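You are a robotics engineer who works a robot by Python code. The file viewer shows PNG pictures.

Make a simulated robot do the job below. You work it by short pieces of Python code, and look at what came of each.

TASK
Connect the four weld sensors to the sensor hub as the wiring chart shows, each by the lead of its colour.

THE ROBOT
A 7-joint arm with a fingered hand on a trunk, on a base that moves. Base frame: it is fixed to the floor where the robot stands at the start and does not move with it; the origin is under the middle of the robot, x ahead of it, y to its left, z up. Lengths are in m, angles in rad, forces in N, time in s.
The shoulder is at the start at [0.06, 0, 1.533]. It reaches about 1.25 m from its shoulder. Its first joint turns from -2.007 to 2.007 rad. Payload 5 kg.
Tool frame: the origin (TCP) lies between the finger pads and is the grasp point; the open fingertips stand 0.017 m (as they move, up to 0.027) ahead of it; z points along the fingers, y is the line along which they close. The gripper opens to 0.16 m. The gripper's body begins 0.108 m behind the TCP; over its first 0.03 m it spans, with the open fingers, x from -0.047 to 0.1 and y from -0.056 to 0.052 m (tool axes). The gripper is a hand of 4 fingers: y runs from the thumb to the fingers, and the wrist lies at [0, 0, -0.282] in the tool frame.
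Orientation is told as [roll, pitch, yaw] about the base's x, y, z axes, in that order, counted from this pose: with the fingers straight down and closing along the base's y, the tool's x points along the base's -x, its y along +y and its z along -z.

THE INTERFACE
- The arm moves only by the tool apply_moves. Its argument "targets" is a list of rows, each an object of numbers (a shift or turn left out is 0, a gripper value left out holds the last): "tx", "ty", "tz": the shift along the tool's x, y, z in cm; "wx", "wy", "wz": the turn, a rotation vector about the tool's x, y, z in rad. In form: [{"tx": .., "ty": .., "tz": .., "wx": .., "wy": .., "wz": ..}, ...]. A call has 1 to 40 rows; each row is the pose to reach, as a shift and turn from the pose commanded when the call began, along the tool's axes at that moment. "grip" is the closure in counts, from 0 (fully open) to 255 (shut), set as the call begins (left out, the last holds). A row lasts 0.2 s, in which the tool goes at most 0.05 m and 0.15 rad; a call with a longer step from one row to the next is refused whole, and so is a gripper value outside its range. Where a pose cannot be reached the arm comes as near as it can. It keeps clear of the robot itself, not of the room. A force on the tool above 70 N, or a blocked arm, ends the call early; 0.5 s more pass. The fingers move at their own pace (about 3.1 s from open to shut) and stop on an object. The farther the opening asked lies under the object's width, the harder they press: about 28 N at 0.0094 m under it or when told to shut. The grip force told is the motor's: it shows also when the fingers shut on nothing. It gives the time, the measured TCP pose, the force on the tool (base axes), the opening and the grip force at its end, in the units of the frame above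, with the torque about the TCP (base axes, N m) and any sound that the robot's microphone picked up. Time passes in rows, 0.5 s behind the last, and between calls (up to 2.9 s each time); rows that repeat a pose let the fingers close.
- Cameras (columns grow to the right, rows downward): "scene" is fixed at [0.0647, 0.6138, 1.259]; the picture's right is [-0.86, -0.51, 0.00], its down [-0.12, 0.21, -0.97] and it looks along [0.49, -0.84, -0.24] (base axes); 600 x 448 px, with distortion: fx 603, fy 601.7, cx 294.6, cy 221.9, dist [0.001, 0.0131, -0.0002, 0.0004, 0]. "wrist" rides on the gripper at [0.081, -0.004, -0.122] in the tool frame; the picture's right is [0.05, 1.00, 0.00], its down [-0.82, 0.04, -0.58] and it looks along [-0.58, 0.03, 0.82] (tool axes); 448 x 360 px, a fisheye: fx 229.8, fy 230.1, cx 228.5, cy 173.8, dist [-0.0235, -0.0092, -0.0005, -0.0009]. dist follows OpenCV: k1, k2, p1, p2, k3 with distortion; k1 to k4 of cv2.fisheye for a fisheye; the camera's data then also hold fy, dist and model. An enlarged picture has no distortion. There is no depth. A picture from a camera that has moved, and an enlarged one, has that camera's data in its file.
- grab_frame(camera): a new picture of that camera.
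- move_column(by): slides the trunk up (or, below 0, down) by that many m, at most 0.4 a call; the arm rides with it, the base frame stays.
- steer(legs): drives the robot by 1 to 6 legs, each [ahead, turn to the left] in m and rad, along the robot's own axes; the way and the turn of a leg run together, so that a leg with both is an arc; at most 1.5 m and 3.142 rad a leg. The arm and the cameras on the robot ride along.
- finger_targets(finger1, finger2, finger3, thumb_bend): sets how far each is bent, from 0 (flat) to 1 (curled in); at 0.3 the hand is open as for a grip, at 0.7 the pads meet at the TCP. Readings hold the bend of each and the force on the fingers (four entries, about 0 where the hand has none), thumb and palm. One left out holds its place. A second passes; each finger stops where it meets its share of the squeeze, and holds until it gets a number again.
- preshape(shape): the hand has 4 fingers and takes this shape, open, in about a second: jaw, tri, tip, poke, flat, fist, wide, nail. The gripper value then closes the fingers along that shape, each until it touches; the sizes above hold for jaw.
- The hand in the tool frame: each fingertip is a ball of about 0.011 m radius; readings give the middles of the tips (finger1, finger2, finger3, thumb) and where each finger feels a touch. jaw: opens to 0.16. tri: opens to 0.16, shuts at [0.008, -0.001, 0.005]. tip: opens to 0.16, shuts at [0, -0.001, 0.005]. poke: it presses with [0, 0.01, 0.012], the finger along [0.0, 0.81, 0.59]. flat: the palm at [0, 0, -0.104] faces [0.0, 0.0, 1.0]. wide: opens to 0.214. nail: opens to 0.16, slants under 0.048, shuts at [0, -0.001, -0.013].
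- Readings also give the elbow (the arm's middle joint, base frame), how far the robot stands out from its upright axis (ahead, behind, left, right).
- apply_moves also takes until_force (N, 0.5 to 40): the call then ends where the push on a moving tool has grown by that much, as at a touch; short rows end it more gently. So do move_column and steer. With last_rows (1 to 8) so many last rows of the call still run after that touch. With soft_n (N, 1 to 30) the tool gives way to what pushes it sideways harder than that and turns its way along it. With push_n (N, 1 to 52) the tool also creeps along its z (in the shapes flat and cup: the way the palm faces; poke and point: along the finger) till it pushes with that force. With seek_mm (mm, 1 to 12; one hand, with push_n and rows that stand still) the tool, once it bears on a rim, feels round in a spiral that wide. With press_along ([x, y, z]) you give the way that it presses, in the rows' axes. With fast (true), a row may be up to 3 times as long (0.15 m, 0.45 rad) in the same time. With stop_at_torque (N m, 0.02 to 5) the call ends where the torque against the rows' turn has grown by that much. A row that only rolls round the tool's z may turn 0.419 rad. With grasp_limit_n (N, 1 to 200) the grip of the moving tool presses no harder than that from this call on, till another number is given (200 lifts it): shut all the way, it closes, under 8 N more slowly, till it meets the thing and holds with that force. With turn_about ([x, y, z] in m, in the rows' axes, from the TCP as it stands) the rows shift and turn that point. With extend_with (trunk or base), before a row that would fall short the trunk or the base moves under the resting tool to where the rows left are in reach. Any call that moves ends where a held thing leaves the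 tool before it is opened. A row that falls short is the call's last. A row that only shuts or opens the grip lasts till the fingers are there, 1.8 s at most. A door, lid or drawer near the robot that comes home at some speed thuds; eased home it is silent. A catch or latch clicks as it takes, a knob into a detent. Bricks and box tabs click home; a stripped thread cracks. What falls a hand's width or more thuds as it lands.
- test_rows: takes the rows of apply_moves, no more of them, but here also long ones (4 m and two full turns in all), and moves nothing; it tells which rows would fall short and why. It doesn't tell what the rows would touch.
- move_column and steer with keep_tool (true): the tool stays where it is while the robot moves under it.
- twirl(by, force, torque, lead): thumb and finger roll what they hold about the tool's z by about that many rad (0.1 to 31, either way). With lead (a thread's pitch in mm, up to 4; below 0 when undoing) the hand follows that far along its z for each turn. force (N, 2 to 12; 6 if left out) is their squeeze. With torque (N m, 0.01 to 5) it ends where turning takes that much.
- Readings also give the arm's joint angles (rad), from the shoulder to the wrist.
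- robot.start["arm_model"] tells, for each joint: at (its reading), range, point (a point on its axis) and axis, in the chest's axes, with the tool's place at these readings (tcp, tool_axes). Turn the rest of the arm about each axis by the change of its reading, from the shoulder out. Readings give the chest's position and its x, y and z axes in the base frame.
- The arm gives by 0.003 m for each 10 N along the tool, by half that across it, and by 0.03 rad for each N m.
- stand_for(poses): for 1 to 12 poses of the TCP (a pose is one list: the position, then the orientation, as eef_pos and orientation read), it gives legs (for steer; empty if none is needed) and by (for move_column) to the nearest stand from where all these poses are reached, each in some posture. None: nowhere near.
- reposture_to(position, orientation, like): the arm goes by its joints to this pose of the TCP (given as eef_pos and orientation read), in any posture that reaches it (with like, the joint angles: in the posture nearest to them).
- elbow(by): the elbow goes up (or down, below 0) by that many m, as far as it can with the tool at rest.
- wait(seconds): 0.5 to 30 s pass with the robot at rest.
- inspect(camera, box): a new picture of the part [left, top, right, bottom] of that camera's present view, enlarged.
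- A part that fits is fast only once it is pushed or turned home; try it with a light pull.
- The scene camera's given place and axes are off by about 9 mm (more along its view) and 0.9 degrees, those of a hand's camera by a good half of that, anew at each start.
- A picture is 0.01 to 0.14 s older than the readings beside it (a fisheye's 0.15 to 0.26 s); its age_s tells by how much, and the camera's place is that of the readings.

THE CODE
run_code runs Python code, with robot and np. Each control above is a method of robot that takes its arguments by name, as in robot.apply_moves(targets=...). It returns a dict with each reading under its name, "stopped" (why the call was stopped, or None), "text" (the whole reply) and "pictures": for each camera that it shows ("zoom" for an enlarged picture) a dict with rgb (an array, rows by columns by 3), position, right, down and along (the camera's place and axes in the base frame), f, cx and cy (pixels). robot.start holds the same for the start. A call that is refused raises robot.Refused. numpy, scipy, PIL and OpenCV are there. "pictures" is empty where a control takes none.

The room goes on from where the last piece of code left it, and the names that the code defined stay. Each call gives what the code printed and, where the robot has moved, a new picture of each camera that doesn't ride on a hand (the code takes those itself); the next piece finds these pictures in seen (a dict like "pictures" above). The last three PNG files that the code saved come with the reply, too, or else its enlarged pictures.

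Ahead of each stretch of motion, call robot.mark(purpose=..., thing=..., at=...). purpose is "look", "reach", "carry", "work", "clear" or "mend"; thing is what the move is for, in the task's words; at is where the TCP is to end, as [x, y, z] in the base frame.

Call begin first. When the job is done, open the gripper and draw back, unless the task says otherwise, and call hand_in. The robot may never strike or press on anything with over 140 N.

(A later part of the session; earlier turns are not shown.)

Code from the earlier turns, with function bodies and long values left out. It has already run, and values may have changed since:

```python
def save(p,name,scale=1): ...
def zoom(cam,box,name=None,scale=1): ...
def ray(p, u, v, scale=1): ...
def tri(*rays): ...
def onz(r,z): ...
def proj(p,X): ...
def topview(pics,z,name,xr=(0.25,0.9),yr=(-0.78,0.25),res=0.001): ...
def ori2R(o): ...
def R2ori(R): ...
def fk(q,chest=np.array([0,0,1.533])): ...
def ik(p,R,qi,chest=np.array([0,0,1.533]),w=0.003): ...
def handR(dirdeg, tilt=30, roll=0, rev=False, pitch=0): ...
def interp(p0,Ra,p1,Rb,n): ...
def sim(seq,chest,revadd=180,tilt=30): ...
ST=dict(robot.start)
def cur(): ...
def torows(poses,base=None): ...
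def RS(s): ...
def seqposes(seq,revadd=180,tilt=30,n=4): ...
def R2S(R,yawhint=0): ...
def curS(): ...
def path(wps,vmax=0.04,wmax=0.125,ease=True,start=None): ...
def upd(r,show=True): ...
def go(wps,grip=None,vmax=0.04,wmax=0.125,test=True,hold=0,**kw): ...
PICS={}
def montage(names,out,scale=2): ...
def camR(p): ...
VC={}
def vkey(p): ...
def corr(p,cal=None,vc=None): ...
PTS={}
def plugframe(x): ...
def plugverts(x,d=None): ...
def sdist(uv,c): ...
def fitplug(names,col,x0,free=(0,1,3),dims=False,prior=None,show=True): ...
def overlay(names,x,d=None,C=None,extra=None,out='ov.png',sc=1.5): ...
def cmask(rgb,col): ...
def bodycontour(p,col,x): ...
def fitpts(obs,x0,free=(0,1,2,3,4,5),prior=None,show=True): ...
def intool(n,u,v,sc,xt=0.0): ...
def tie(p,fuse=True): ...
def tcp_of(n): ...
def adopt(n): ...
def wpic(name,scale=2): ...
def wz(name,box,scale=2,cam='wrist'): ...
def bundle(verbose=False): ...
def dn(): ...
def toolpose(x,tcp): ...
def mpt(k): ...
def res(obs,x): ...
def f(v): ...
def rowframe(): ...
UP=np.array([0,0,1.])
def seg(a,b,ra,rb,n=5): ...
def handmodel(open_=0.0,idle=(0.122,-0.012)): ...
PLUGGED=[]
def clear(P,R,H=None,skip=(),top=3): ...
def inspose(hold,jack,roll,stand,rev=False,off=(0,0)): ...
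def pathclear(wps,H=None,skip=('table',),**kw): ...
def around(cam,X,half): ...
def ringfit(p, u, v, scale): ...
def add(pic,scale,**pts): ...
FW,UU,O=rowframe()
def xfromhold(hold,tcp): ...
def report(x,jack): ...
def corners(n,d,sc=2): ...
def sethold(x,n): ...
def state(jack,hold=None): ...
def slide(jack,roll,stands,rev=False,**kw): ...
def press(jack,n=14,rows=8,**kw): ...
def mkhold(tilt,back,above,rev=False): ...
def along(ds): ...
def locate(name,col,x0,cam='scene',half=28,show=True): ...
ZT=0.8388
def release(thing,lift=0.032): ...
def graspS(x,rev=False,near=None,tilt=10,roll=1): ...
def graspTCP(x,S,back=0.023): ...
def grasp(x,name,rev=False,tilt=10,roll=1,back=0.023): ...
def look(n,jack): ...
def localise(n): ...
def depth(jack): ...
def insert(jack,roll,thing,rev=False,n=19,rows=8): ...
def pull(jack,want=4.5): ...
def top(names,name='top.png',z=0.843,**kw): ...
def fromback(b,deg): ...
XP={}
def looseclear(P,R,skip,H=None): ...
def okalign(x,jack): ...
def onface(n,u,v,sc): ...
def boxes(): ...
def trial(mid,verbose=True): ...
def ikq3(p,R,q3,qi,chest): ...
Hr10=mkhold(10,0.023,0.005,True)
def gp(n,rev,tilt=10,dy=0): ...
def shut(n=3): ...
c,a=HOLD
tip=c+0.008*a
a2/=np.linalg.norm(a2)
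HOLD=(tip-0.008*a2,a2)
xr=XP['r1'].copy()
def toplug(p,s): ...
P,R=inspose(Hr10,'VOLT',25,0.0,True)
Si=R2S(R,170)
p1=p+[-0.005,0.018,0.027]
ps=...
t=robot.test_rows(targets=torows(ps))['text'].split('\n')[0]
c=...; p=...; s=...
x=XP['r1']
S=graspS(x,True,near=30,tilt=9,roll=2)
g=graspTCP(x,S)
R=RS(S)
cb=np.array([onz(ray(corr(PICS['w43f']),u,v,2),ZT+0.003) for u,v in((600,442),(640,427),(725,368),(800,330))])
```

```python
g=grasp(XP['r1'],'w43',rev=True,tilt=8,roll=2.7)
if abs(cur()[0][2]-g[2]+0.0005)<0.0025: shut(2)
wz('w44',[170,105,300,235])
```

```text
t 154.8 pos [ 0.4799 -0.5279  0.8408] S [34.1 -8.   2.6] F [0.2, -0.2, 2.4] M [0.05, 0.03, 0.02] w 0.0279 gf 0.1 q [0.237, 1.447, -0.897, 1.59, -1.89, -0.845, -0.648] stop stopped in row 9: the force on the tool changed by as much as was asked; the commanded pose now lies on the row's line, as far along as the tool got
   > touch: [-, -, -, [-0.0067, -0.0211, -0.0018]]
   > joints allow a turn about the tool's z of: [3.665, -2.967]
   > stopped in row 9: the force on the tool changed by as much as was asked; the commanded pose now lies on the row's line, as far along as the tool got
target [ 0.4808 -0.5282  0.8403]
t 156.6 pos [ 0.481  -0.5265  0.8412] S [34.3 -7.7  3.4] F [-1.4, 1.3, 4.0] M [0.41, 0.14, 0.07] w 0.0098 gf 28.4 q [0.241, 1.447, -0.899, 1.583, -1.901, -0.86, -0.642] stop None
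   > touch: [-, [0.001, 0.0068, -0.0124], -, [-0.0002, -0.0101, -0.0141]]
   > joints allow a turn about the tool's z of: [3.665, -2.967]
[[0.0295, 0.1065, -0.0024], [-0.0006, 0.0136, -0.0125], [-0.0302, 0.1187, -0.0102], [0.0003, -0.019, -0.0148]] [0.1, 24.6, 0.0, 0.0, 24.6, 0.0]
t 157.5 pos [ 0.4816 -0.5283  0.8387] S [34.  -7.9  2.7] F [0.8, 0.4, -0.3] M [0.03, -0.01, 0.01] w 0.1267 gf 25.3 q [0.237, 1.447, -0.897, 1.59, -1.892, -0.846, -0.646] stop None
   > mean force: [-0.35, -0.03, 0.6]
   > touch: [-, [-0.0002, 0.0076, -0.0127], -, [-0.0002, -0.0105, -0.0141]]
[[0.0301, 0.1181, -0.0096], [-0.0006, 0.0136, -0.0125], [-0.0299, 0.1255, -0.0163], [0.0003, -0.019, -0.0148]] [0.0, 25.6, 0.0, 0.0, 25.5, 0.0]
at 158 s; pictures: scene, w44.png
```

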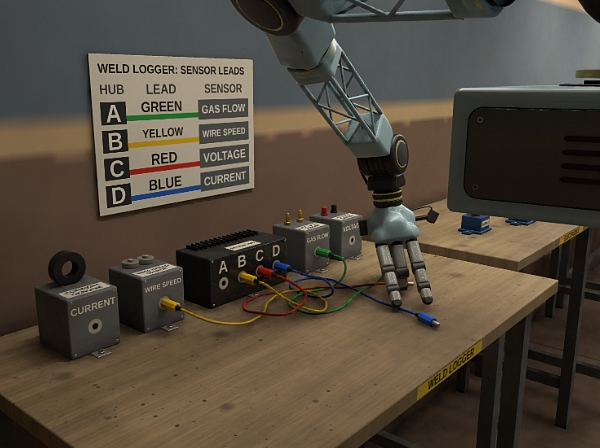

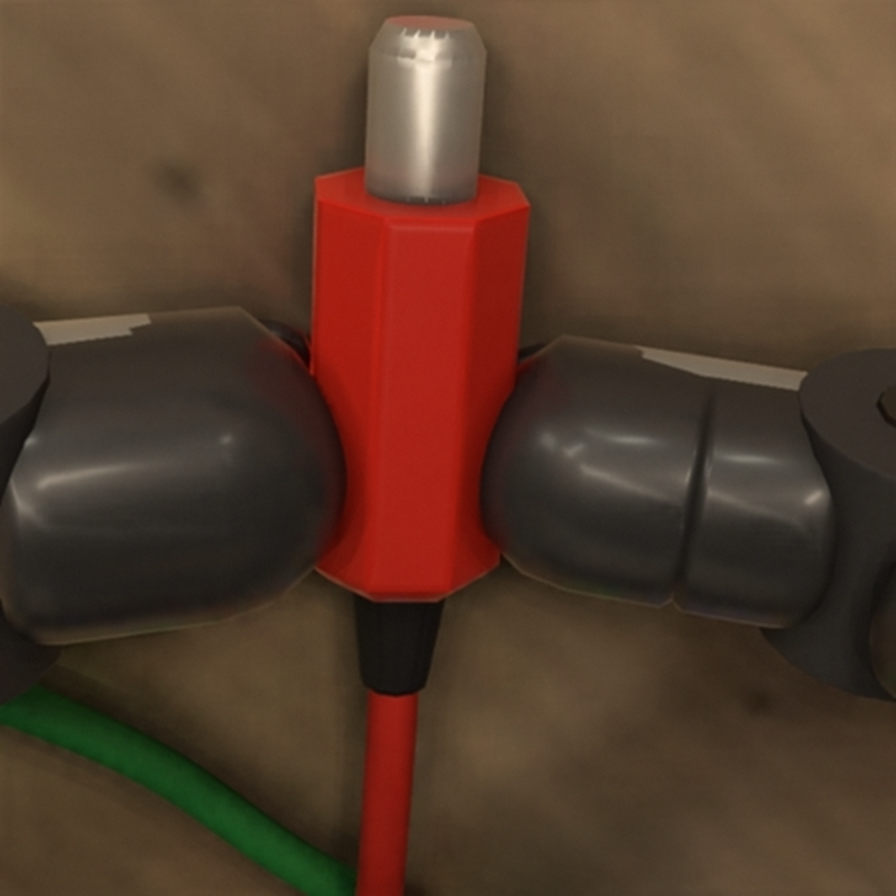

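```python
wo=corners('w44',dict(f1=(387,221),f2=(477,225),f0=(315,202),f3=(530,208),f7=(316,178),f4=(518,183),r1=(369,594),r2=(448,595),r0=(317,569),r3=(500,564),tip=(429,23)))
xb=fitpts(wo,XP['r1'],show=False); HOLD=sethold(xb,'w44'); print(HOLD); del XP['r1']
for roll in(15,20,25,30): print(roll,clear(*inspose(HOLD,'VOLT',roll,0,True),top=4))
P,R=inspose(HOLD,'VOLT',22,0.027,True); S=R2S(R,170); print(P,S)
p,s=curS()
wps=[(p+[0.001,0,0.015],s),(p+[0.03,-0.02,0.042],(s[0]+25,-8,6)),((0.562,-0.625,0.892),(115,-8,14))]
c=pathclear(wps,vmax=0.025)
robot.mark(purpose='carry',thing='second plug of the red lead to the voltage sensor',at=P.tolist())
r=go(wps,vmax=0.025,hold=1)
wz('s45',[225,235,405,335],2,cam='scene')
```

```text
plug [ 0.4651 -0.5417  0.8483] [-145.6   -2.3    1. ] res mm [-0.2  0.   0.  -0.1  0.1  0.1  0.2 -0.  -0.2  0.2  0.1  0.2  0.1 -0.   0.4 -0.1 -0.7 -0.3  0.3  0.1  0.  -0. ]
(array([ 0.0218, -0.0017, -0.0059]), array([ 0.984 , -0.009 ,  0.1782]))
15 [(7.3, 'thumb', 'volt'), (10.0, 'f2', 'volt'), (15.9, 'thumb', 'gas'), (17.4, 'f1', 'volt')]
20 [(7.3, 'thumb', 'volt'), (10.0, 'f2', 'volt'), (14.9, 'thumb', 'gas'), (18.5, 'f1', 'volt')]
25 [(7.3, 'thumb', 'volt'), (10.0, 'f2', 'volt'), (14.2, 'thumb', 'gas'), (17.0, 'palm', 'gas')]
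30 [(7.3, 'thumb', 'volt'), (8.6, 'palm', 'gas'), (10.0, 'f2', 'volt'), (13.8, 'thumb', 'gas')]
[ 0.6105 -0.6799  0.8755] [169.0577 -10.475   21.9991]
rows 14 least clearance (27.4, 'thumb', 'gas') row 13 table mm [12 28 34 38 40 42 43 44 45 45 45 45 44 44]
t 160.7 pos [ 0.5614 -0.6256  0.8928] S [115.1  -8.   13.8] F [0.9, 0.1, -0.5] M [0.0, 0.02, -0.03] w 0.1257 gf 26.2 q [0.316, 1.405, -0.862, 1.332, -2.236, -0.752, -1.73] stop None
   > touch: [-, [-0.001, 0.0067, -0.0127], -, [-0.0004, -0.0102, -0.0136]]
   > joints allow a turn about the tool's z of: [4.887, -1.571]
at 161 s; pictures: scene, s45.png
```

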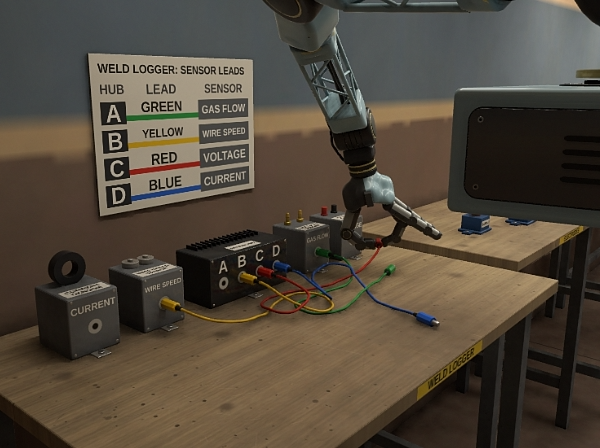

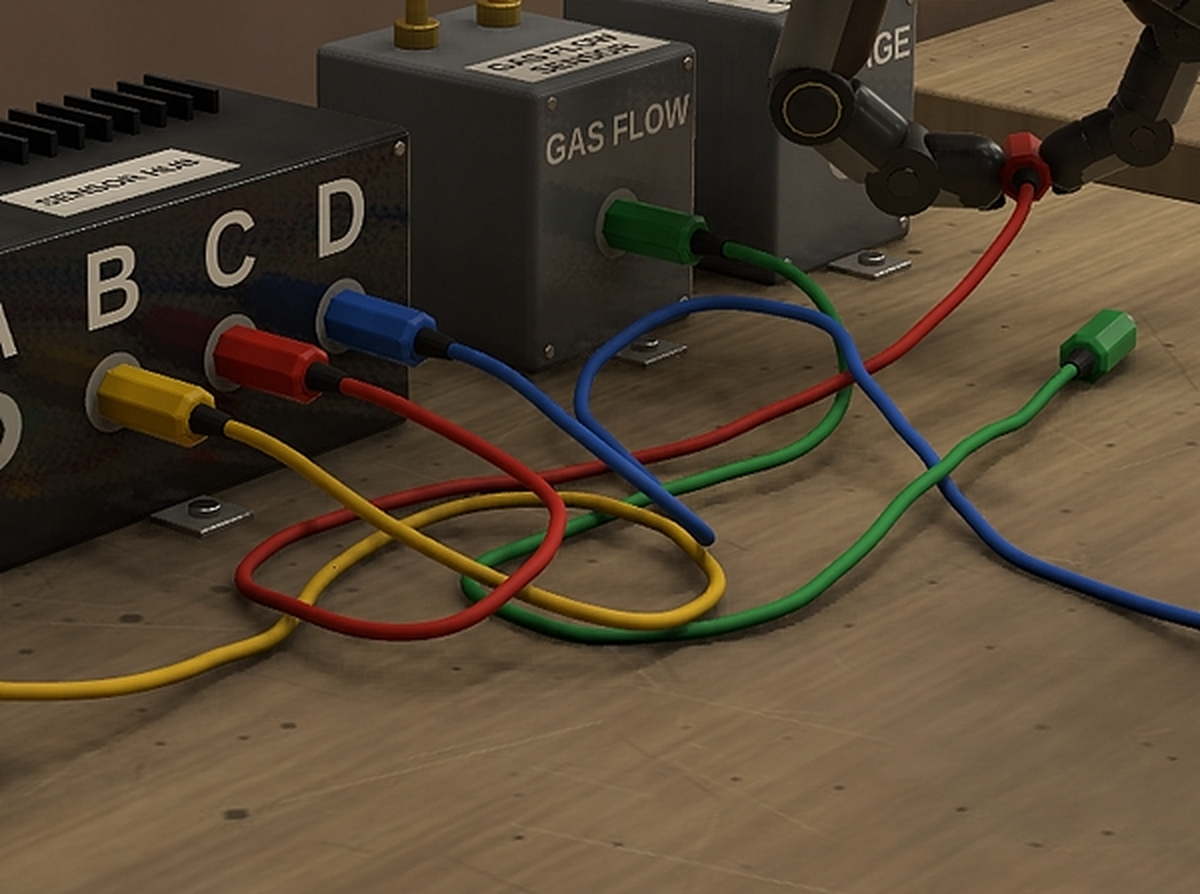

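```python
wps=[(P-0.018*FW+[0,0.014,0.006],S+[-18,0,-2]),(P,S)]
c=pathclear(wps,vmax=0.02)
r=go(wps,vmax=0.02,hold=1); print(ST['finger forces'])
def lookr(n,jack):
    P,R=cur(); wz('w'+n,around('wrist',P+R@HOLD[0],70)); wz('s'+n,around('scene',PTS[jack]-0.035*FW,16),2,cam='scene')
lookr('46','VOLT'); wz('s46b',[225,235,405,335],2,cam='scene')
```

```text
rows 9 least clearance (24.8, 'thumb', 'plugGAS') row 3 table mm [43 40 37 34 31 28 25 22 21]
t 163.4 pos [ 0.6102 -0.6793  0.8734] S [169.  -10.1  22.2] F [-0.2, 0.6, 0.7] M [-0.03, 0.02, -0.02] w 0.1258 gf 25.8 q [0.527, 1.295, -0.49, 1.344, -2.358, -0.276, -2.737] stop None
   > touch: [-, [-0.001, 0.0067, -0.0135], -, [-0.0003, -0.01, -0.0142]]
   > joints allow a turn about the tool's z of: [5.934, -0.524]
[0.0, 25.5, 0.0, 0.0, 25.9, 0.0]
at 164 s; pictures: scene, w46.png, s46.png, s46b.png
```

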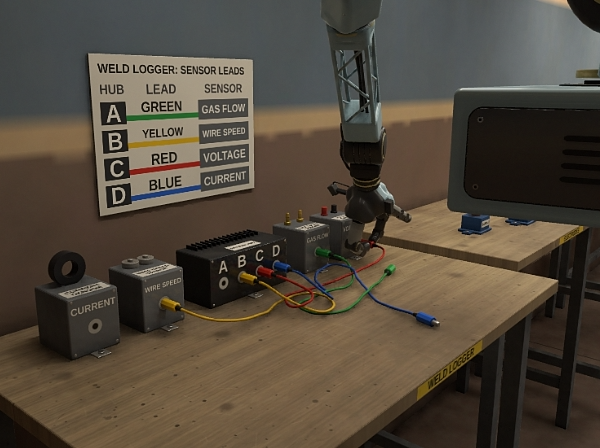

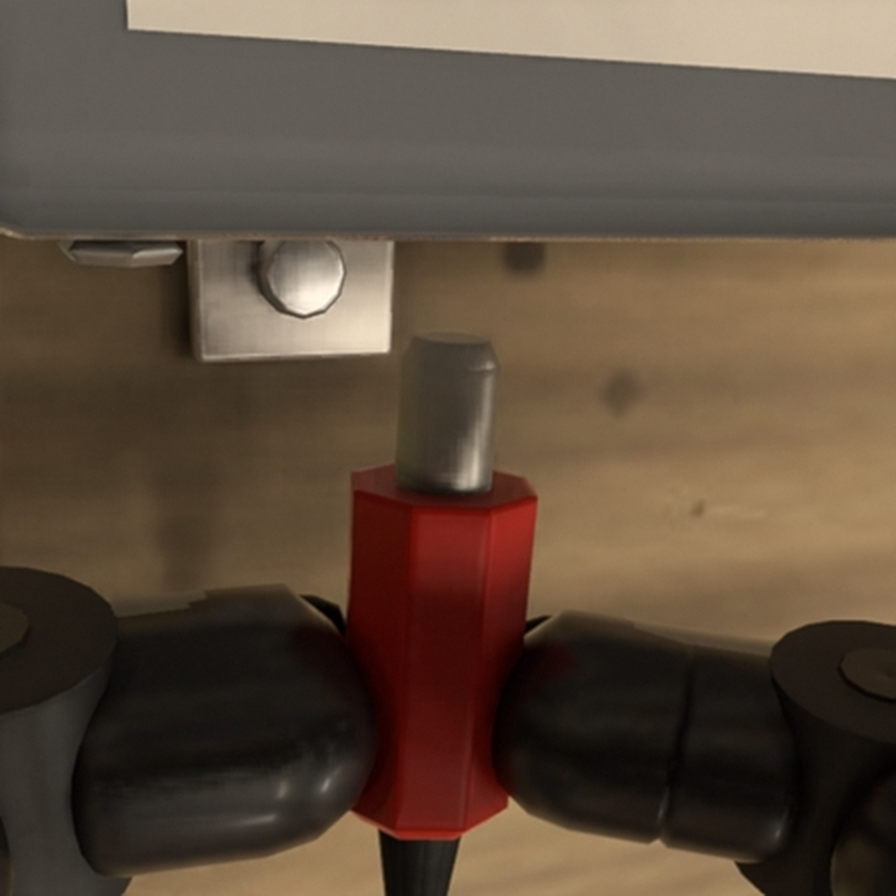

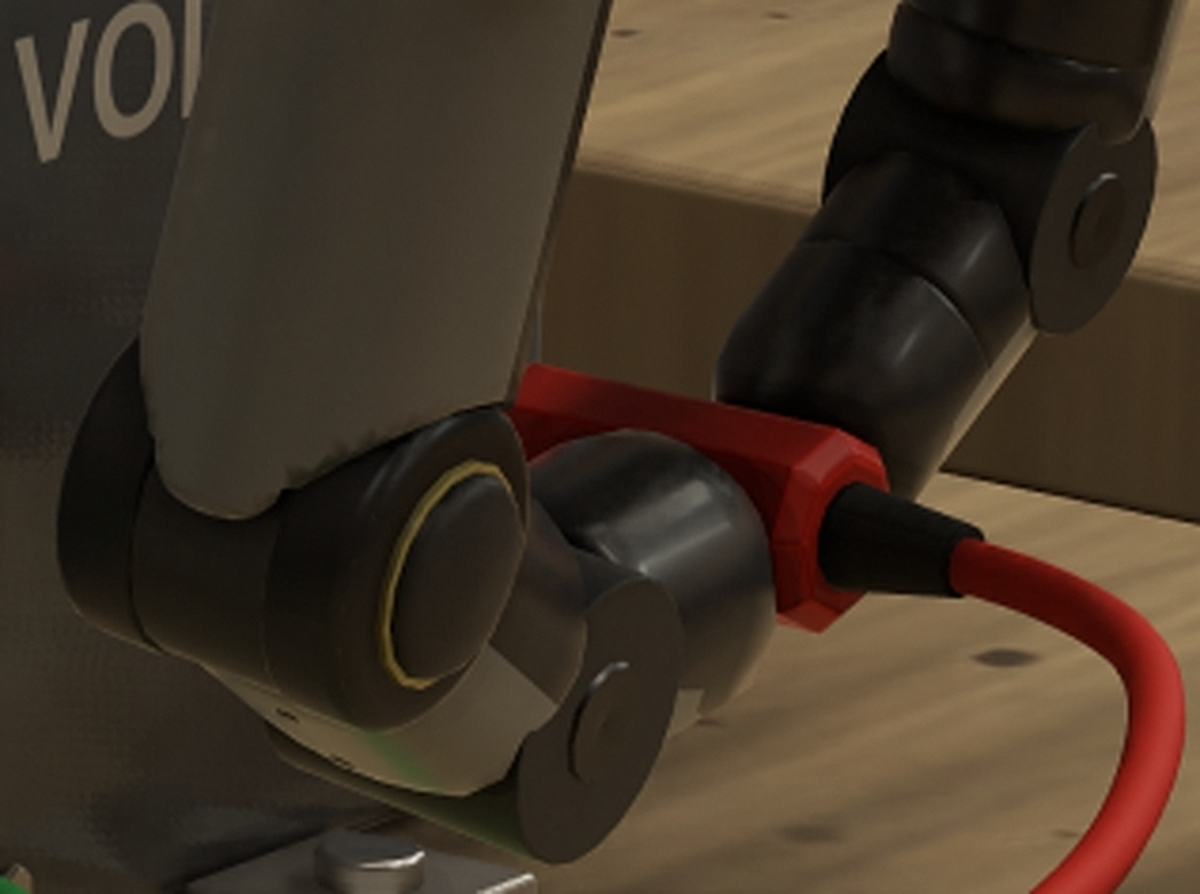

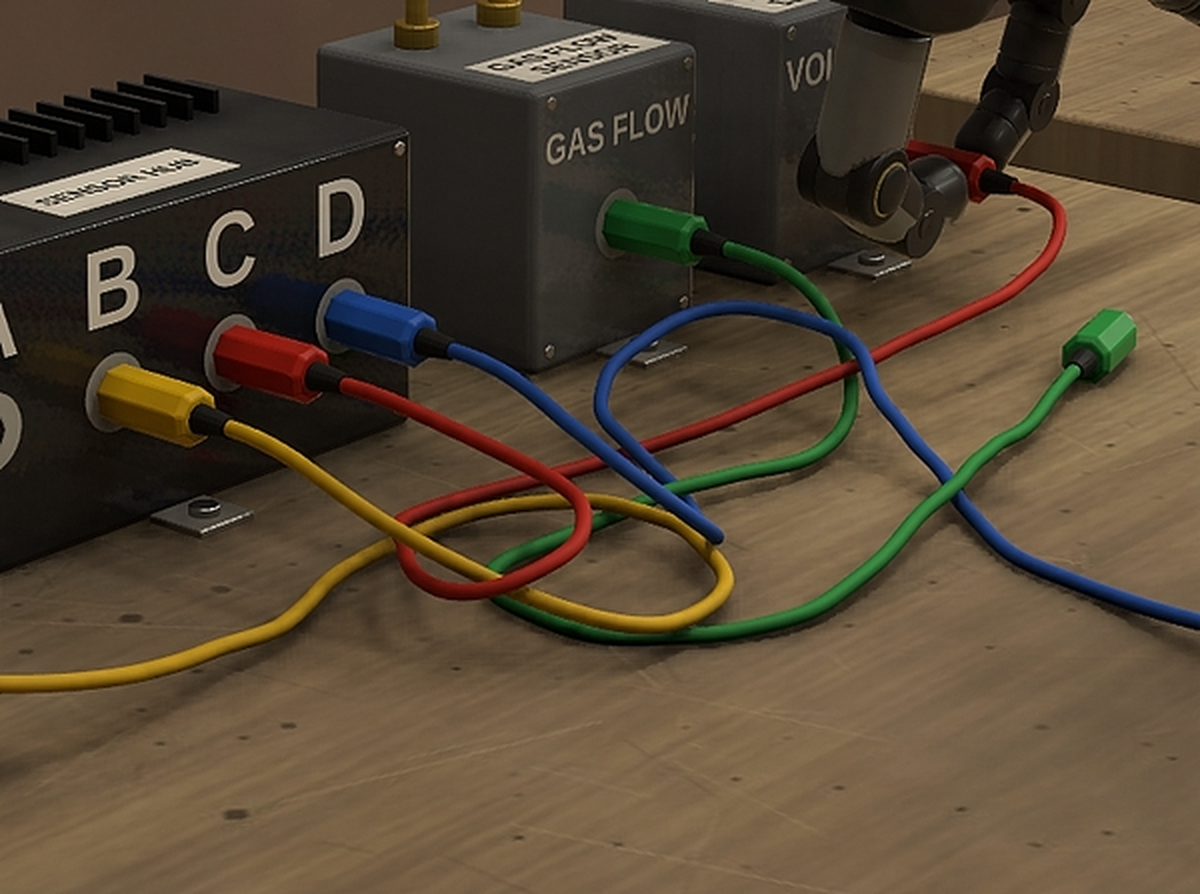

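```python
add('Zi',1.6,voltS=(754,507)); add('w2c',2,voltS=(571,428)); add('w37f',2,voltS=(228,111)); add('w46',2,voltS=(305,277),voltTL=(122,252))
bundle(); FW,UU,O=rowframe(); RW=np.stack([FW,UU,UP],1); print((PTS['voltS']-PTS['VOLT'])@RW,VC[vkey(PICS['w46'])])
wo=corners('w46',dict(f1=(414,507),f2=(490,511),f0=(352,491),f3=(538,497),f7=(353,471),f4=(527,477),r1=(387,832),r2=(466,833),r0=(352,810),r3=(508,806),tip=(451,338)))
so=corners('s46',dict(back=(967,562),r1=(793,462),r2=(833,428),r0=(777,540),r7=(778,620),r6=(820,632),f2=(530,364)))
x0=xfromhold(HOLD,tcp_of('w46')); report(x0,'VOLT')
xa=fitpts(wo,x0,show=False); report(xa,'VOLT')
xb=fitpts(wo+so,x0); report(xb,'VOLT')
```

```text
rms 0.49442329900723064 scene [-0.0026 -0.0059 -0.0083  0.0115  0.0057 -0.0029] wrist [-0.0032  0.0037  0.0109 -0.0019  0.0049  0.0017] +- [0.0004 0.0005 0.0005 0.0017 0.0016 0.0013]
A [ 0.7349 -0.2641  0.8839] [0.0004 0.0003 0.0007]
B [ 0.7258 -0.3134  0.8839] [0.0004 0.0003 0.0007]
C [ 0.7167 -0.3628  0.8839] [0.0004 0.0003 0.0007]
CUR [0.7846 0.0077 0.8839] [0.0006 0.0006 0.0007]
D [ 0.7076 -0.4123  0.8839] [0.0004 0.0003 0.0007]
GAS [ 0.6821 -0.5501  0.8839] [0.0004 0.0004 0.0007]
VOLT [ 0.6576 -0.6832  0.884 ] [0.0005 0.0004 0.0007]
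WIRE [ 0.7602 -0.1258  0.8839] [0.0005 0.0004 0.0007]
spot1 [ 0.409  -0.0708  0.839 ] [0.0003 0.0004 0.0005]
[-0.0122  0.     -0.0399] [ 0.0002 -0.0001 -0.0001  0.0002  0.0012  0.0004]
tip-jack (fw,left,up) mm [-12.8  -0.3  -1.7] axis off deg [-0.2 -0.3]
plug [ 0.6318 -0.6792  0.8818] [-11.4  -0.7 -19.3] res mm [-0.3  0.   0.1 -0.1 -0.   0.   0.1  0.1 -0.2  0.2  0.1  0.2  0.7 -0.1  0.1 -0.1 -0.9 -0.4  0.3  0.3  0.1 -0.1]
tip-jack (fw,left,up) mm [-12.9  -1.   -2.3] axis off deg [-1.  -0.7]
plug [ 0.6315 -0.6794  0.8815] [-10.9  -0.5 -18.9] res mm [-0.2  0.3  0.1  0.1  0.1  0.3  0.1  0.2 -0.2  0.4  0.1  0.3  1.  -0.1  0.3 -0.1 -0.6 -0.3  0.5  0.2 -0.   0.1 -0.2 -0.2 -0.4  0.5  0.  -0.1 -0.9  0.5  0.1
 -0.4 -0.   0.3 -0.2  0.2]
tip-jack (fw,left,up) mm [-13.2  -1.1  -2.6] axis off deg [-0.5 -0.5]
at 164 s; pictures: ov.png
```

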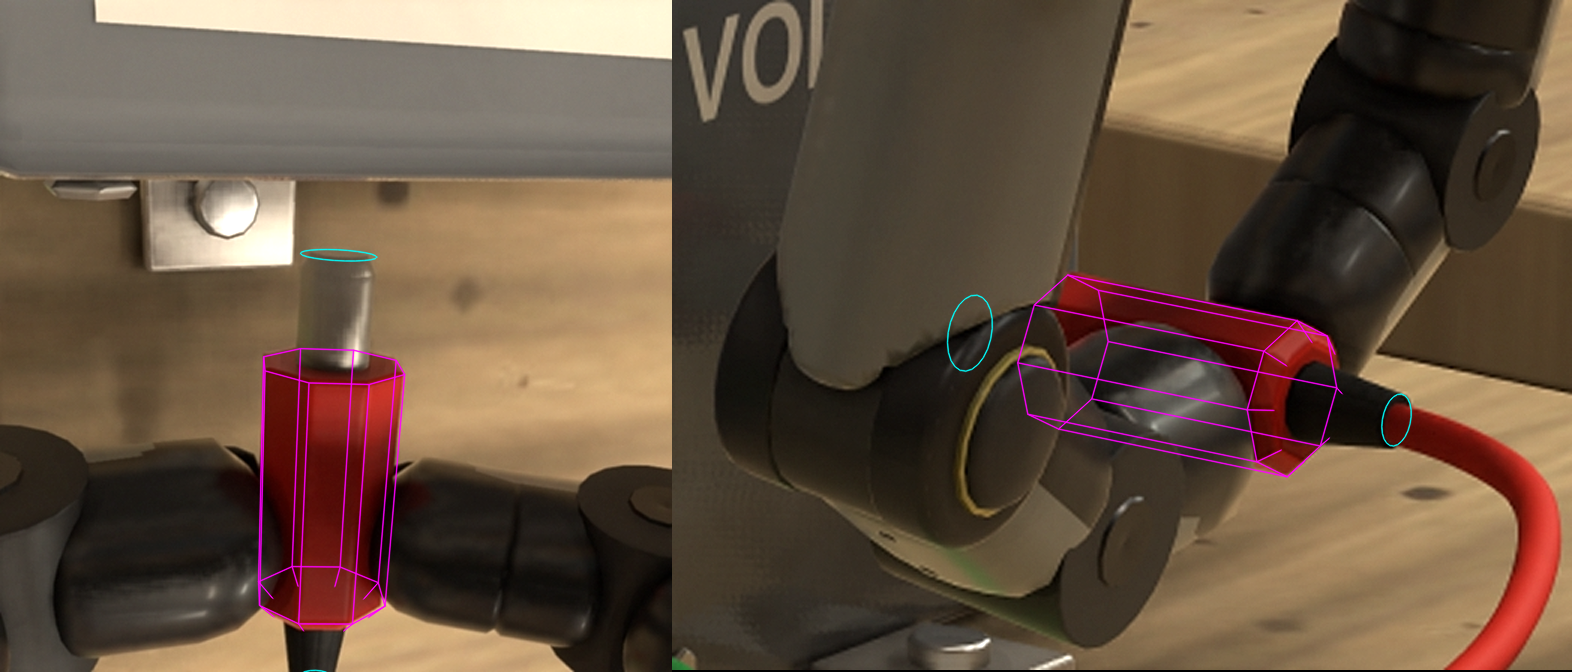

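```python
HOLD=sethold(xb,'w46'); print(HOLD)
t=robot.test_rows(targets=torows([inspose(HOLD,'VOLT',22,s_,True) for s_ in(0.02,0.01,0,-0.012)]))['text'].split('\n')[0]; print(t)
if 'every row' in t:
    ok=insert('VOLT',22,'plug of the red lead into the voltage sensor',rev=True); print(ok)
    if ok: pull('VOLT',5); PLUGGED.append('VOLT')
wz('s47',[300,225,420,305],2,cam='scene'); wpic('w47')
```

```text
(array([ 0.0212, -0.0013, -0.0049]), array([ 0.983 , -0.0059,  0.1837]))
every row is in reach
t 166.4 pos [ 0.6297 -0.682   0.8766] S [169.1 -10.7  21.8] F [-1.3, 1.3, -0.8] M [-0.01, -0.01, -0.05] w 0.1258 gf 25.7 q [0.517, 1.314, -0.51, 1.293, -2.358, -0.314, -2.71] stop stopped in row 11: the force on the tool changed by as much as was asked; the commanded pose now lies on the row's line, as far along as the tool got
   > touch: [-, [0.0, 0.0066, -0.0133], -, [0.0001, -0.0101, -0.0143]]
   > joints allow a turn about the tool's z of: [5.934, -0.524]
   > stopped in row 11: the force on the tool changed by as much as was asked; the commanded pose now lies on the row's line, as far along as the tool got
front-jack mm [-7.7  0.5  0.3] F(fw,l,up) [-1.5  1.  -0.8] fingers [0.0, 25.5, 0.0, 0.1, 26.3, 0.1]
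t 168.1 pos [ 0.6361 -0.6832  0.8757] S [169.1 -10.7  21.8] F [-16.8, 8.2, -0.5] M [-0.09, -0.19, 0.16] w 0.1258 gf 27.2 q [0.508, 1.328, -0.525, 1.267, -2.36, -0.333, -2.691] stop None
   > mean force: [-11.33, 5.87, -0.81]
   > touch: [-, [-0.0003, 0.007, -0.0131], -, [0.0, -0.0102, -0.0145]]
   > joints allow a turn about the tool's z of: [5.934, -0.698]
   > heard: snap
front-jack mm [-1.2  0.4 -0.6] F(fw,l,up) [-18.    5.   -0.5] fingers [0.0, 25.0, 0.0, 0.0, 30.0, 0.0]
True
t 169.4 pos [ 0.6362 -0.6836  0.8773] S [169.1 -10.7  21.8] F [3.5, 0.2, -1.1] M [0.02, 0.02, -0.04] w 0.1258 gf 25.8 q [0.51, 1.323, -0.522, 1.276, -2.358, -0.326, -2.698] stop None
   > mean force: [3.08, 0.0, -1.48]
   > touch: [-, [0.0012, 0.0072, -0.013], -, [-0.0005, -0.0098, -0.0148]]
   > joints allow a turn about the tool's z of: [5.934, -0.524]
front-jack mm [-1.   0.1  1. ] F(fw,l,up) [ 3.4  0.8 -1.1] fingers [0.0, 25.1, 0.1, 0.1, 26.7, 0.0]
at 169 s; pictures: scene, s47.png, w47.png
```

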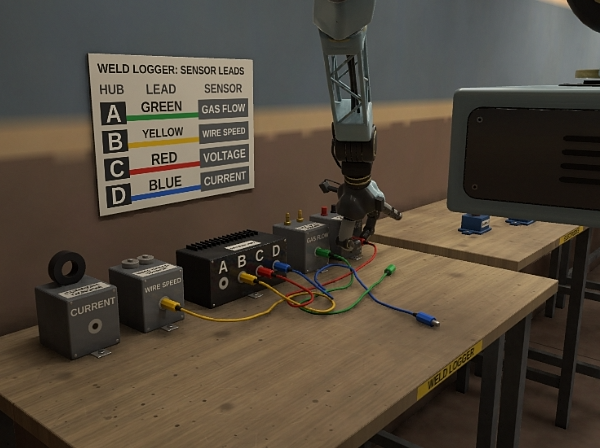

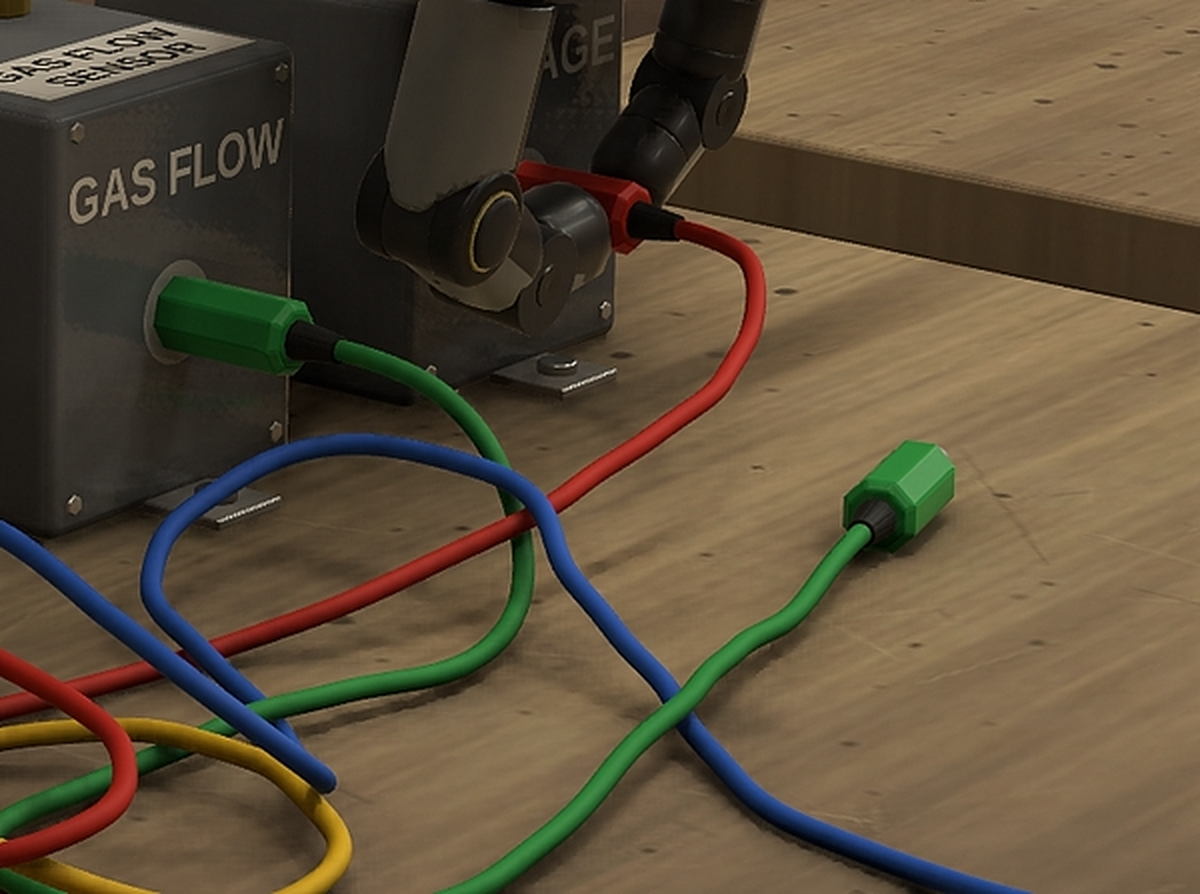

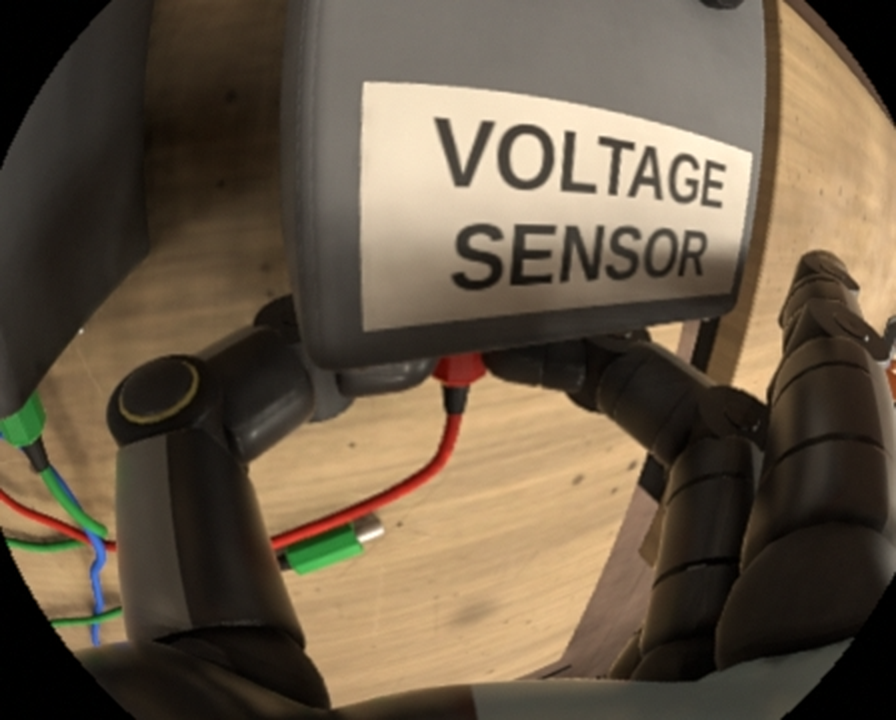

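```python
def curve3d(n1,c1,sc1,n2,c2,sc2):
    c2=np.array(c2,float); t=np.linspace(0,len(c2)-1,200); C=np.stack([np.interp(t,np.arange(len(c2)),c2[:,k]) for k in(0,1)],1)
    q1,q2=corr(PICS[n1]),corr(PICS[n2]); R2=[ray(q2,*c,sc2) for c in C]; out=[]
    for c in c1:
        r1=ray(q1,*c,sc1); best=min((tri(r1,r2) for r2 in R2),key=lambda a:a[1][0]); out.append(np.r_[best[0],best[1][0]])
    return np.array(out)
RC=curve3d('w47',[(452,430),(440,465),(400,490),(350,512),(280,542),(108,547),(50,522)],2,'s47',[(685,230),(730,248),(757,290),(752,330),(730,375),(690,410),(630,452),(560,500),(500,532),(400,578),(300,620),(200,655)],2); print(RC)
XP['g2']=locate('s47g','g',XP['g2'],half=20,show=False); XP['g2'][3]=(XP['g2'][3]+np.pi)%(2*np.pi)-np.pi
S=graspS(XP['g2'],True,near=90,tilt=9,roll=1.6); g=graspTCP(XP['g2'],S); R=RS(S); print(g,S)
t=np.linspace(0,len(RC)-1,100); RCd=np.stack([np.interp(t,np.arange(len(RC)),RC[:,k]) for k in range(3)],1)
def cableclear(P,R,C,H):
    return sorted((round(float((np.linalg.norm((P+S_[:,:3]@R.T)[:,None]-C[None],axis=2)-S_[:,3:]-0.0023).min())*1000,1),n) for n,S_ in H.items())[:2]
for h in(0,0.01,0.02,0.03,0.04): print(h,cableclear(g+[0,0,h],R,RCd,handmodel(0.007)),clear(g+[0,0,h],R,handmodel(0.007),skip=('table',),top=2))
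print((RCd[::10]-g)@R)
```

```text
[[ 0.6036 -0.672   0.8836  0.    ]
 [ 0.594  -0.6649  0.8852  0.0011]
 [ 0.5821 -0.6513  0.8792  0.    ]
 [ 0.5753 -0.632   0.8748  0.0001]
 [ 0.5686 -0.6022  0.8724  0.    ]
 [ 0.5783 -0.5231  0.8612  0.0001]
 [ 0.5927 -0.4942  0.8541  0.0001]]
plug [ 0.532  -0.63    0.8472] [-444.6    0.     0. ] inl 0.94 
plug [ 0.532  -0.63    0.8472] [-444.6    0.     0. ] inl 0.94 
[ 0.5277 -0.6097  0.8403] [95.4076 -9.      1.6   ]
0 [(-2.6, 'thumb'), (51.4, 'f2')] [(34.8, 'thumb', 'tailGAS'), (43.5, 'thumb', 'plugGAS')]
0.01 [(-9.9, 'thumb'), (49.1, 'f2')] [(36.4, 'thumb', 'tailGAS'), (44.3, 'thumb', 'plugGAS')]
0.02 [(-13.7, 'thumb'), (48.4, 'f2')] [(39.6, 'thumb', 'tailGAS'), (46.6, 'thumb', 'plugGAS')]
0.03 [(-4.2, 'thumb'), (49.2, 'f2')] [(43.8, 'thumb', 'tailGAS'), (48.5, 'thumb', 'tailVOLT')]
0.04 [(5.7, 'thumb'), (51.6, 'f2')] [(48.2, 'thumb', 'tailGAS'), (49.0, 'thumb', 'tailVOLT')]
[[ 0.0754 -0.0685 -0.0338]
 [ 0.0708 -0.0631 -0.0354]
 [ 0.0645 -0.0573 -0.0356]
 [ 0.0551 -0.0511 -0.0332]
 [ 0.0437 -0.0471 -0.0319]
 [ 0.0311 -0.0442 -0.0312]
 [ 0.0127 -0.042  -0.0326]
 [-0.0174 -0.0448 -0.0338]
 [-0.065  -0.0554 -0.0348]
 [-0.0897 -0.0658 -0.034 ]]
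at 169 s; pictures: 258_zoom.png
```

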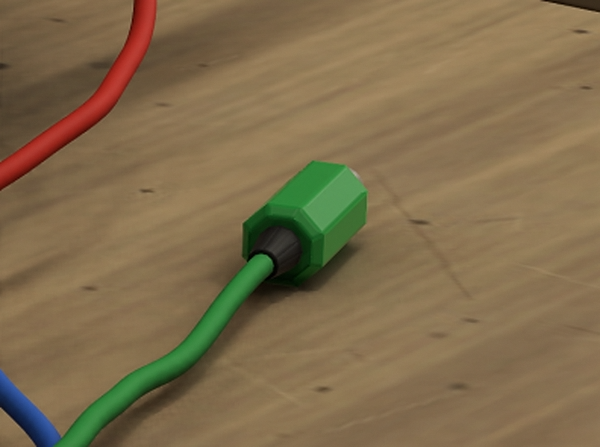

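```python
Sg=S.copy(); gg=g.copy(); yv=RS(Sg)[:,1].copy(); yv[2]=0; yv/=np.linalg.norm(yv)
pre=gg+0.036*yv+[0,0,0.024]; print(pre,cableclear(pre,RS(Sg),RCd,handmodel(0.007)))
p,s=curS()
def toplug(p,s): return [(p+[-0.05,0.004,0.022],(s[0]-18,-10,16)),((0.515,-0.632,0.915),(115,-9,6)),(pre+[0,0,0.02],Sg+[2,0,0]),(pre,Sg)]
P,R=inspose(Hr10,'A',32,0.0,True); Si=R2S(R,170)
p1=p+[-0.005,0.012,0.03]
ps=path([(p1,s)]+toplug(p1,s)+[(gg+[0,0,0.022],Sg),(gg,Sg),(gg+[-0.02,0.005,0.05],Sg+[5,0,2]),((0.54,-0.42,0.935),(135,-10,15)),(P-0.06*FW+[0,0,0.02],Si-[5,0,0]),(P+0.012*FW,Si)],vmax=0.06,wmax=0.2)
t=robot.test_rows(targets=torows(ps))['text'].split('\n')[0]; print(len(ps),t)
if 'every row' in t:
    release('plug of the red lead in the voltage sensor')
    p,s=curS(); wps=toplug(p,s); c=pathclear(wps,handmodel(0.006),vmax=0.03)
    print([cableclear(a,b,RCd,handmodel(0.006))[0][0] for a,b in path(wps,vmax=0.03)])
    robot.mark(purpose='reach',thing='second plug of the green lead',at=gg.tolist())
    r=go(wps,hold=1,vmax=0.03) if c>3 else None
    if r: XP['g2']=locate('w48','g',XP['g2'],cam='wrist',half=55); wpic('w48f'); wz('s48',[310,225,430,305],2,cam='scene')
```

```text
[ 0.4918 -0.6131  0.8643] [(7.6, 'thumb'), (84.5, 'f2')]
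19 every row is in reach
t 171.3 pos [ 0.6285 -0.6701  0.9059] S [169.1 -10.7  21.8] F [0.0, 0.3, -0.4] M [0.01, -0.03, 0.0] w 0.0276 gf 0.1 q [0.494, 1.253, -0.513, 1.361, -2.36, -0.311, -2.721] stop None
   > joints allow a turn about the tool's z of: [5.934, -0.524]
rows 13 least clearance (21.5, 'thumb', 'plugVOLT') row 0 table mm [56 67 75 77 78 78 77 75 73 69 60 38 24]
[32.2, 33.9, 38.1, 40.0, 41.5, 41.6, 40.4, 38.9, 37.4, 35.0, 30.1, 16.3, 8.4]
t 174.6 pos [ 0.4933 -0.6145  0.8635] S [95.7 -9.   1.4] F [0.1, 0.3, 0.8] M [-0.04, 0.0, -0.01] w 0.0276 gf 0.0 q [0.452, 1.3, -0.696, 1.538, -2.0, -0.593, -1.78] stop None
   > joints allow a turn about the tool's z of: [4.887, -1.745]
plug [ 0.5328 -0.629   0.8472] [-85.4   0.    0. ] inl 0.74 
plug [ 0.5328 -0.629   0.8472] [-85.4   0.    0. ] inl 0.74
at 175 s; pictures: scene, ov.png, w48f.png, s48.png
```

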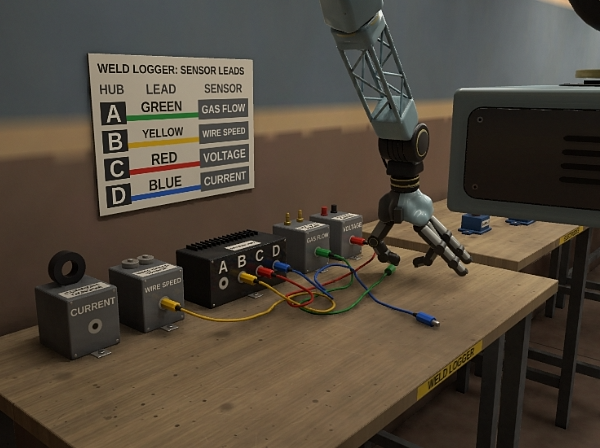

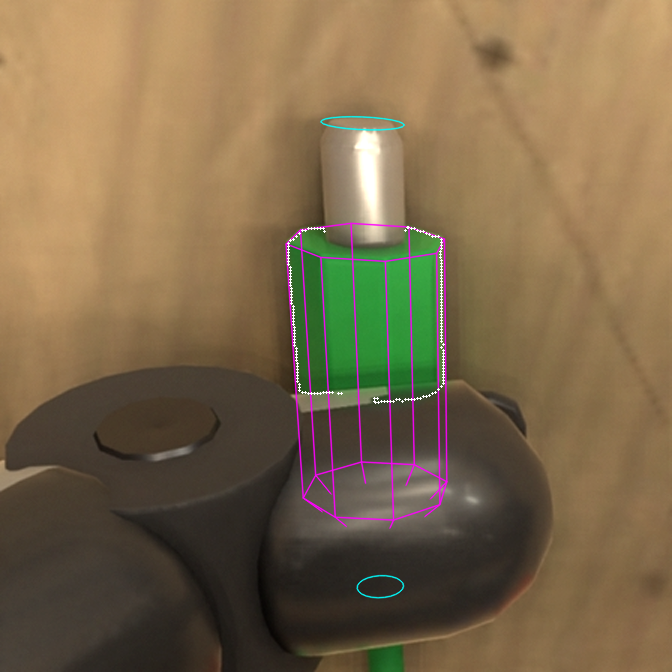

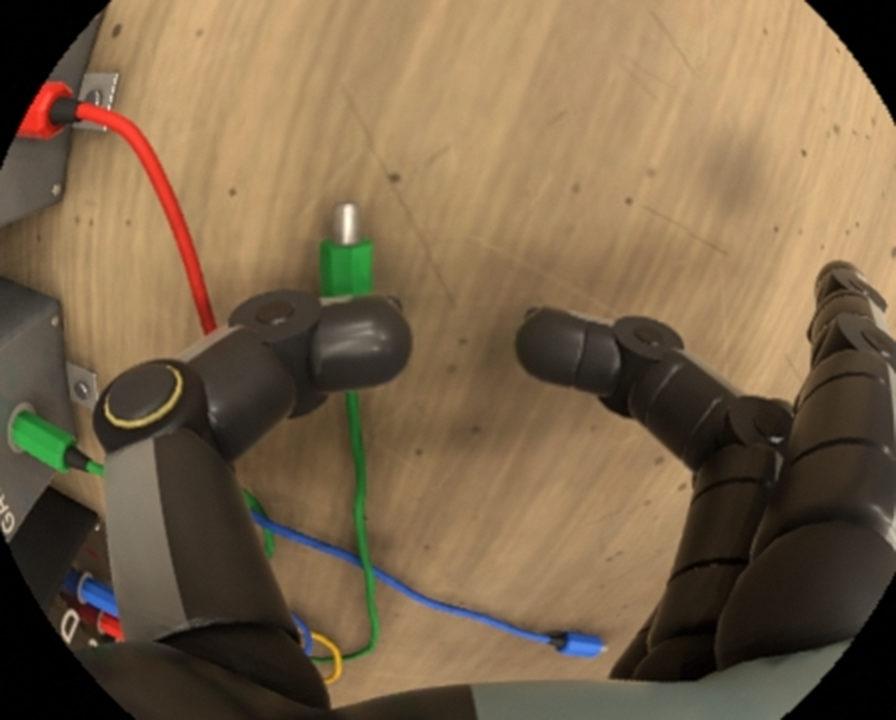

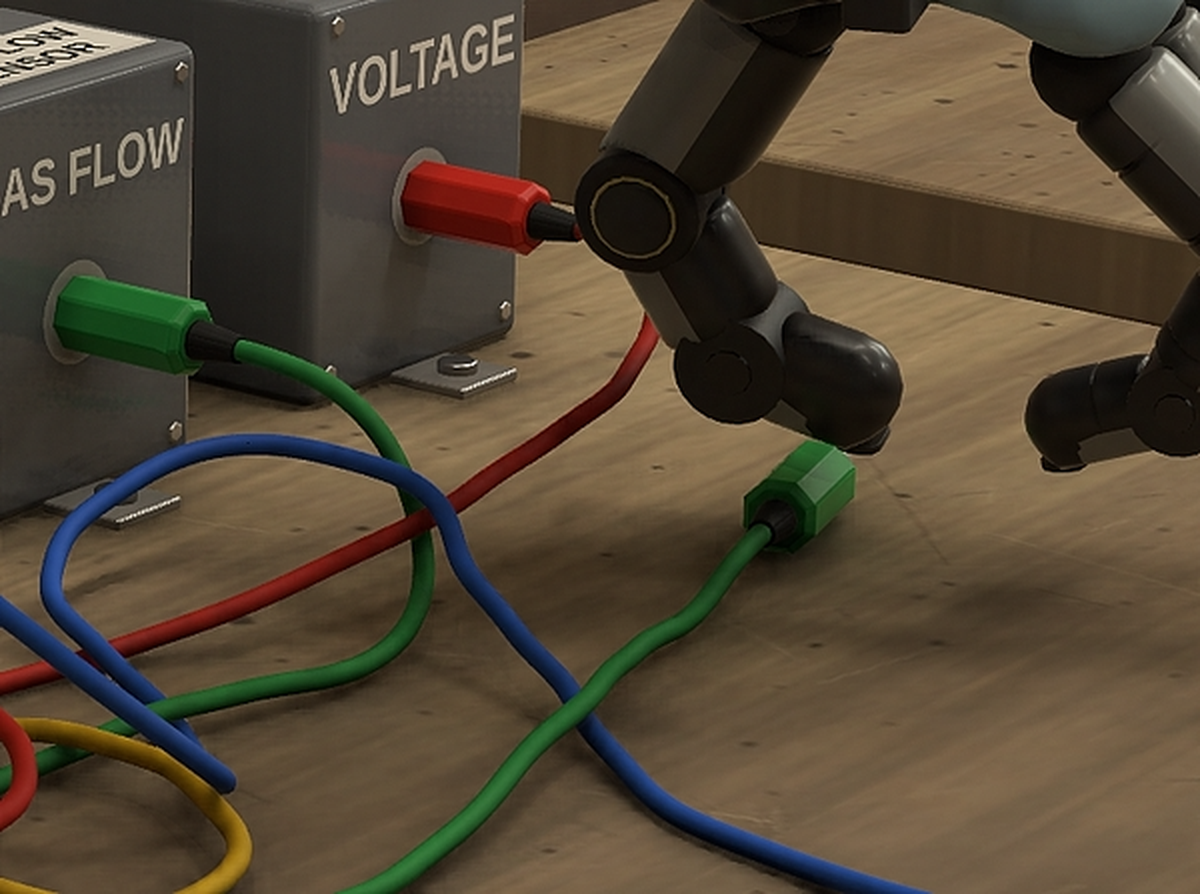

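```python
adopt('w48'); p,s=curS(); x=XP['g2']
Sg=graspS(x,True,near=90,tilt=9,roll=1.6); g=graspTCP(x,Sg); R=RS(Sg); print(g)
ps=[(np.r_[(p+(g-p)*a)[:2],g[2]+0.0205+(p[2]-g[2]-0.0205)*max(0,1-4*a)],R) for a in np.linspace(0,1,9)[1:]]
ps+=[(g+[0,0,h],R) for h in [0.016,0.011,0.006,0.003]+list(np.arange(0.0018,-0.004,-0.0012))]
upd(robot.apply_moves(targets=torows(ps),until_force=3))
wpic('w49f'); wz('s49',[310,225,430,305],2,cam='scene')
```

```text
[ 0.5288 -0.6086  0.8403]
t 178.6 pos [ 0.5282 -0.6107  0.8403] S [94.7 -9.   1.5] F [-0.2, 0.4, 0.7] M [-0.01, -0.08, 0.0] w 0.0278 gf 0.0 q [0.421, 1.367, -0.71, 1.452, -2.009, -0.62, -1.674] stop stopped in row 17: the force on the tool changed by as much as was asked; the commanded pose now lies on the row's line, as far along as the tool got
   > touch: [-, -, -, [-0.0083, -0.0172, -0.0026]]
   > joints allow a turn about the tool's z of: [4.712, -1.745]
   > stopped in row 17: the force on the tool changed by as much as was asked; the commanded pose now lies on the row's line, as far along as the tool got
at 179 s; pictures: scene, w49f.png, s49.png
```

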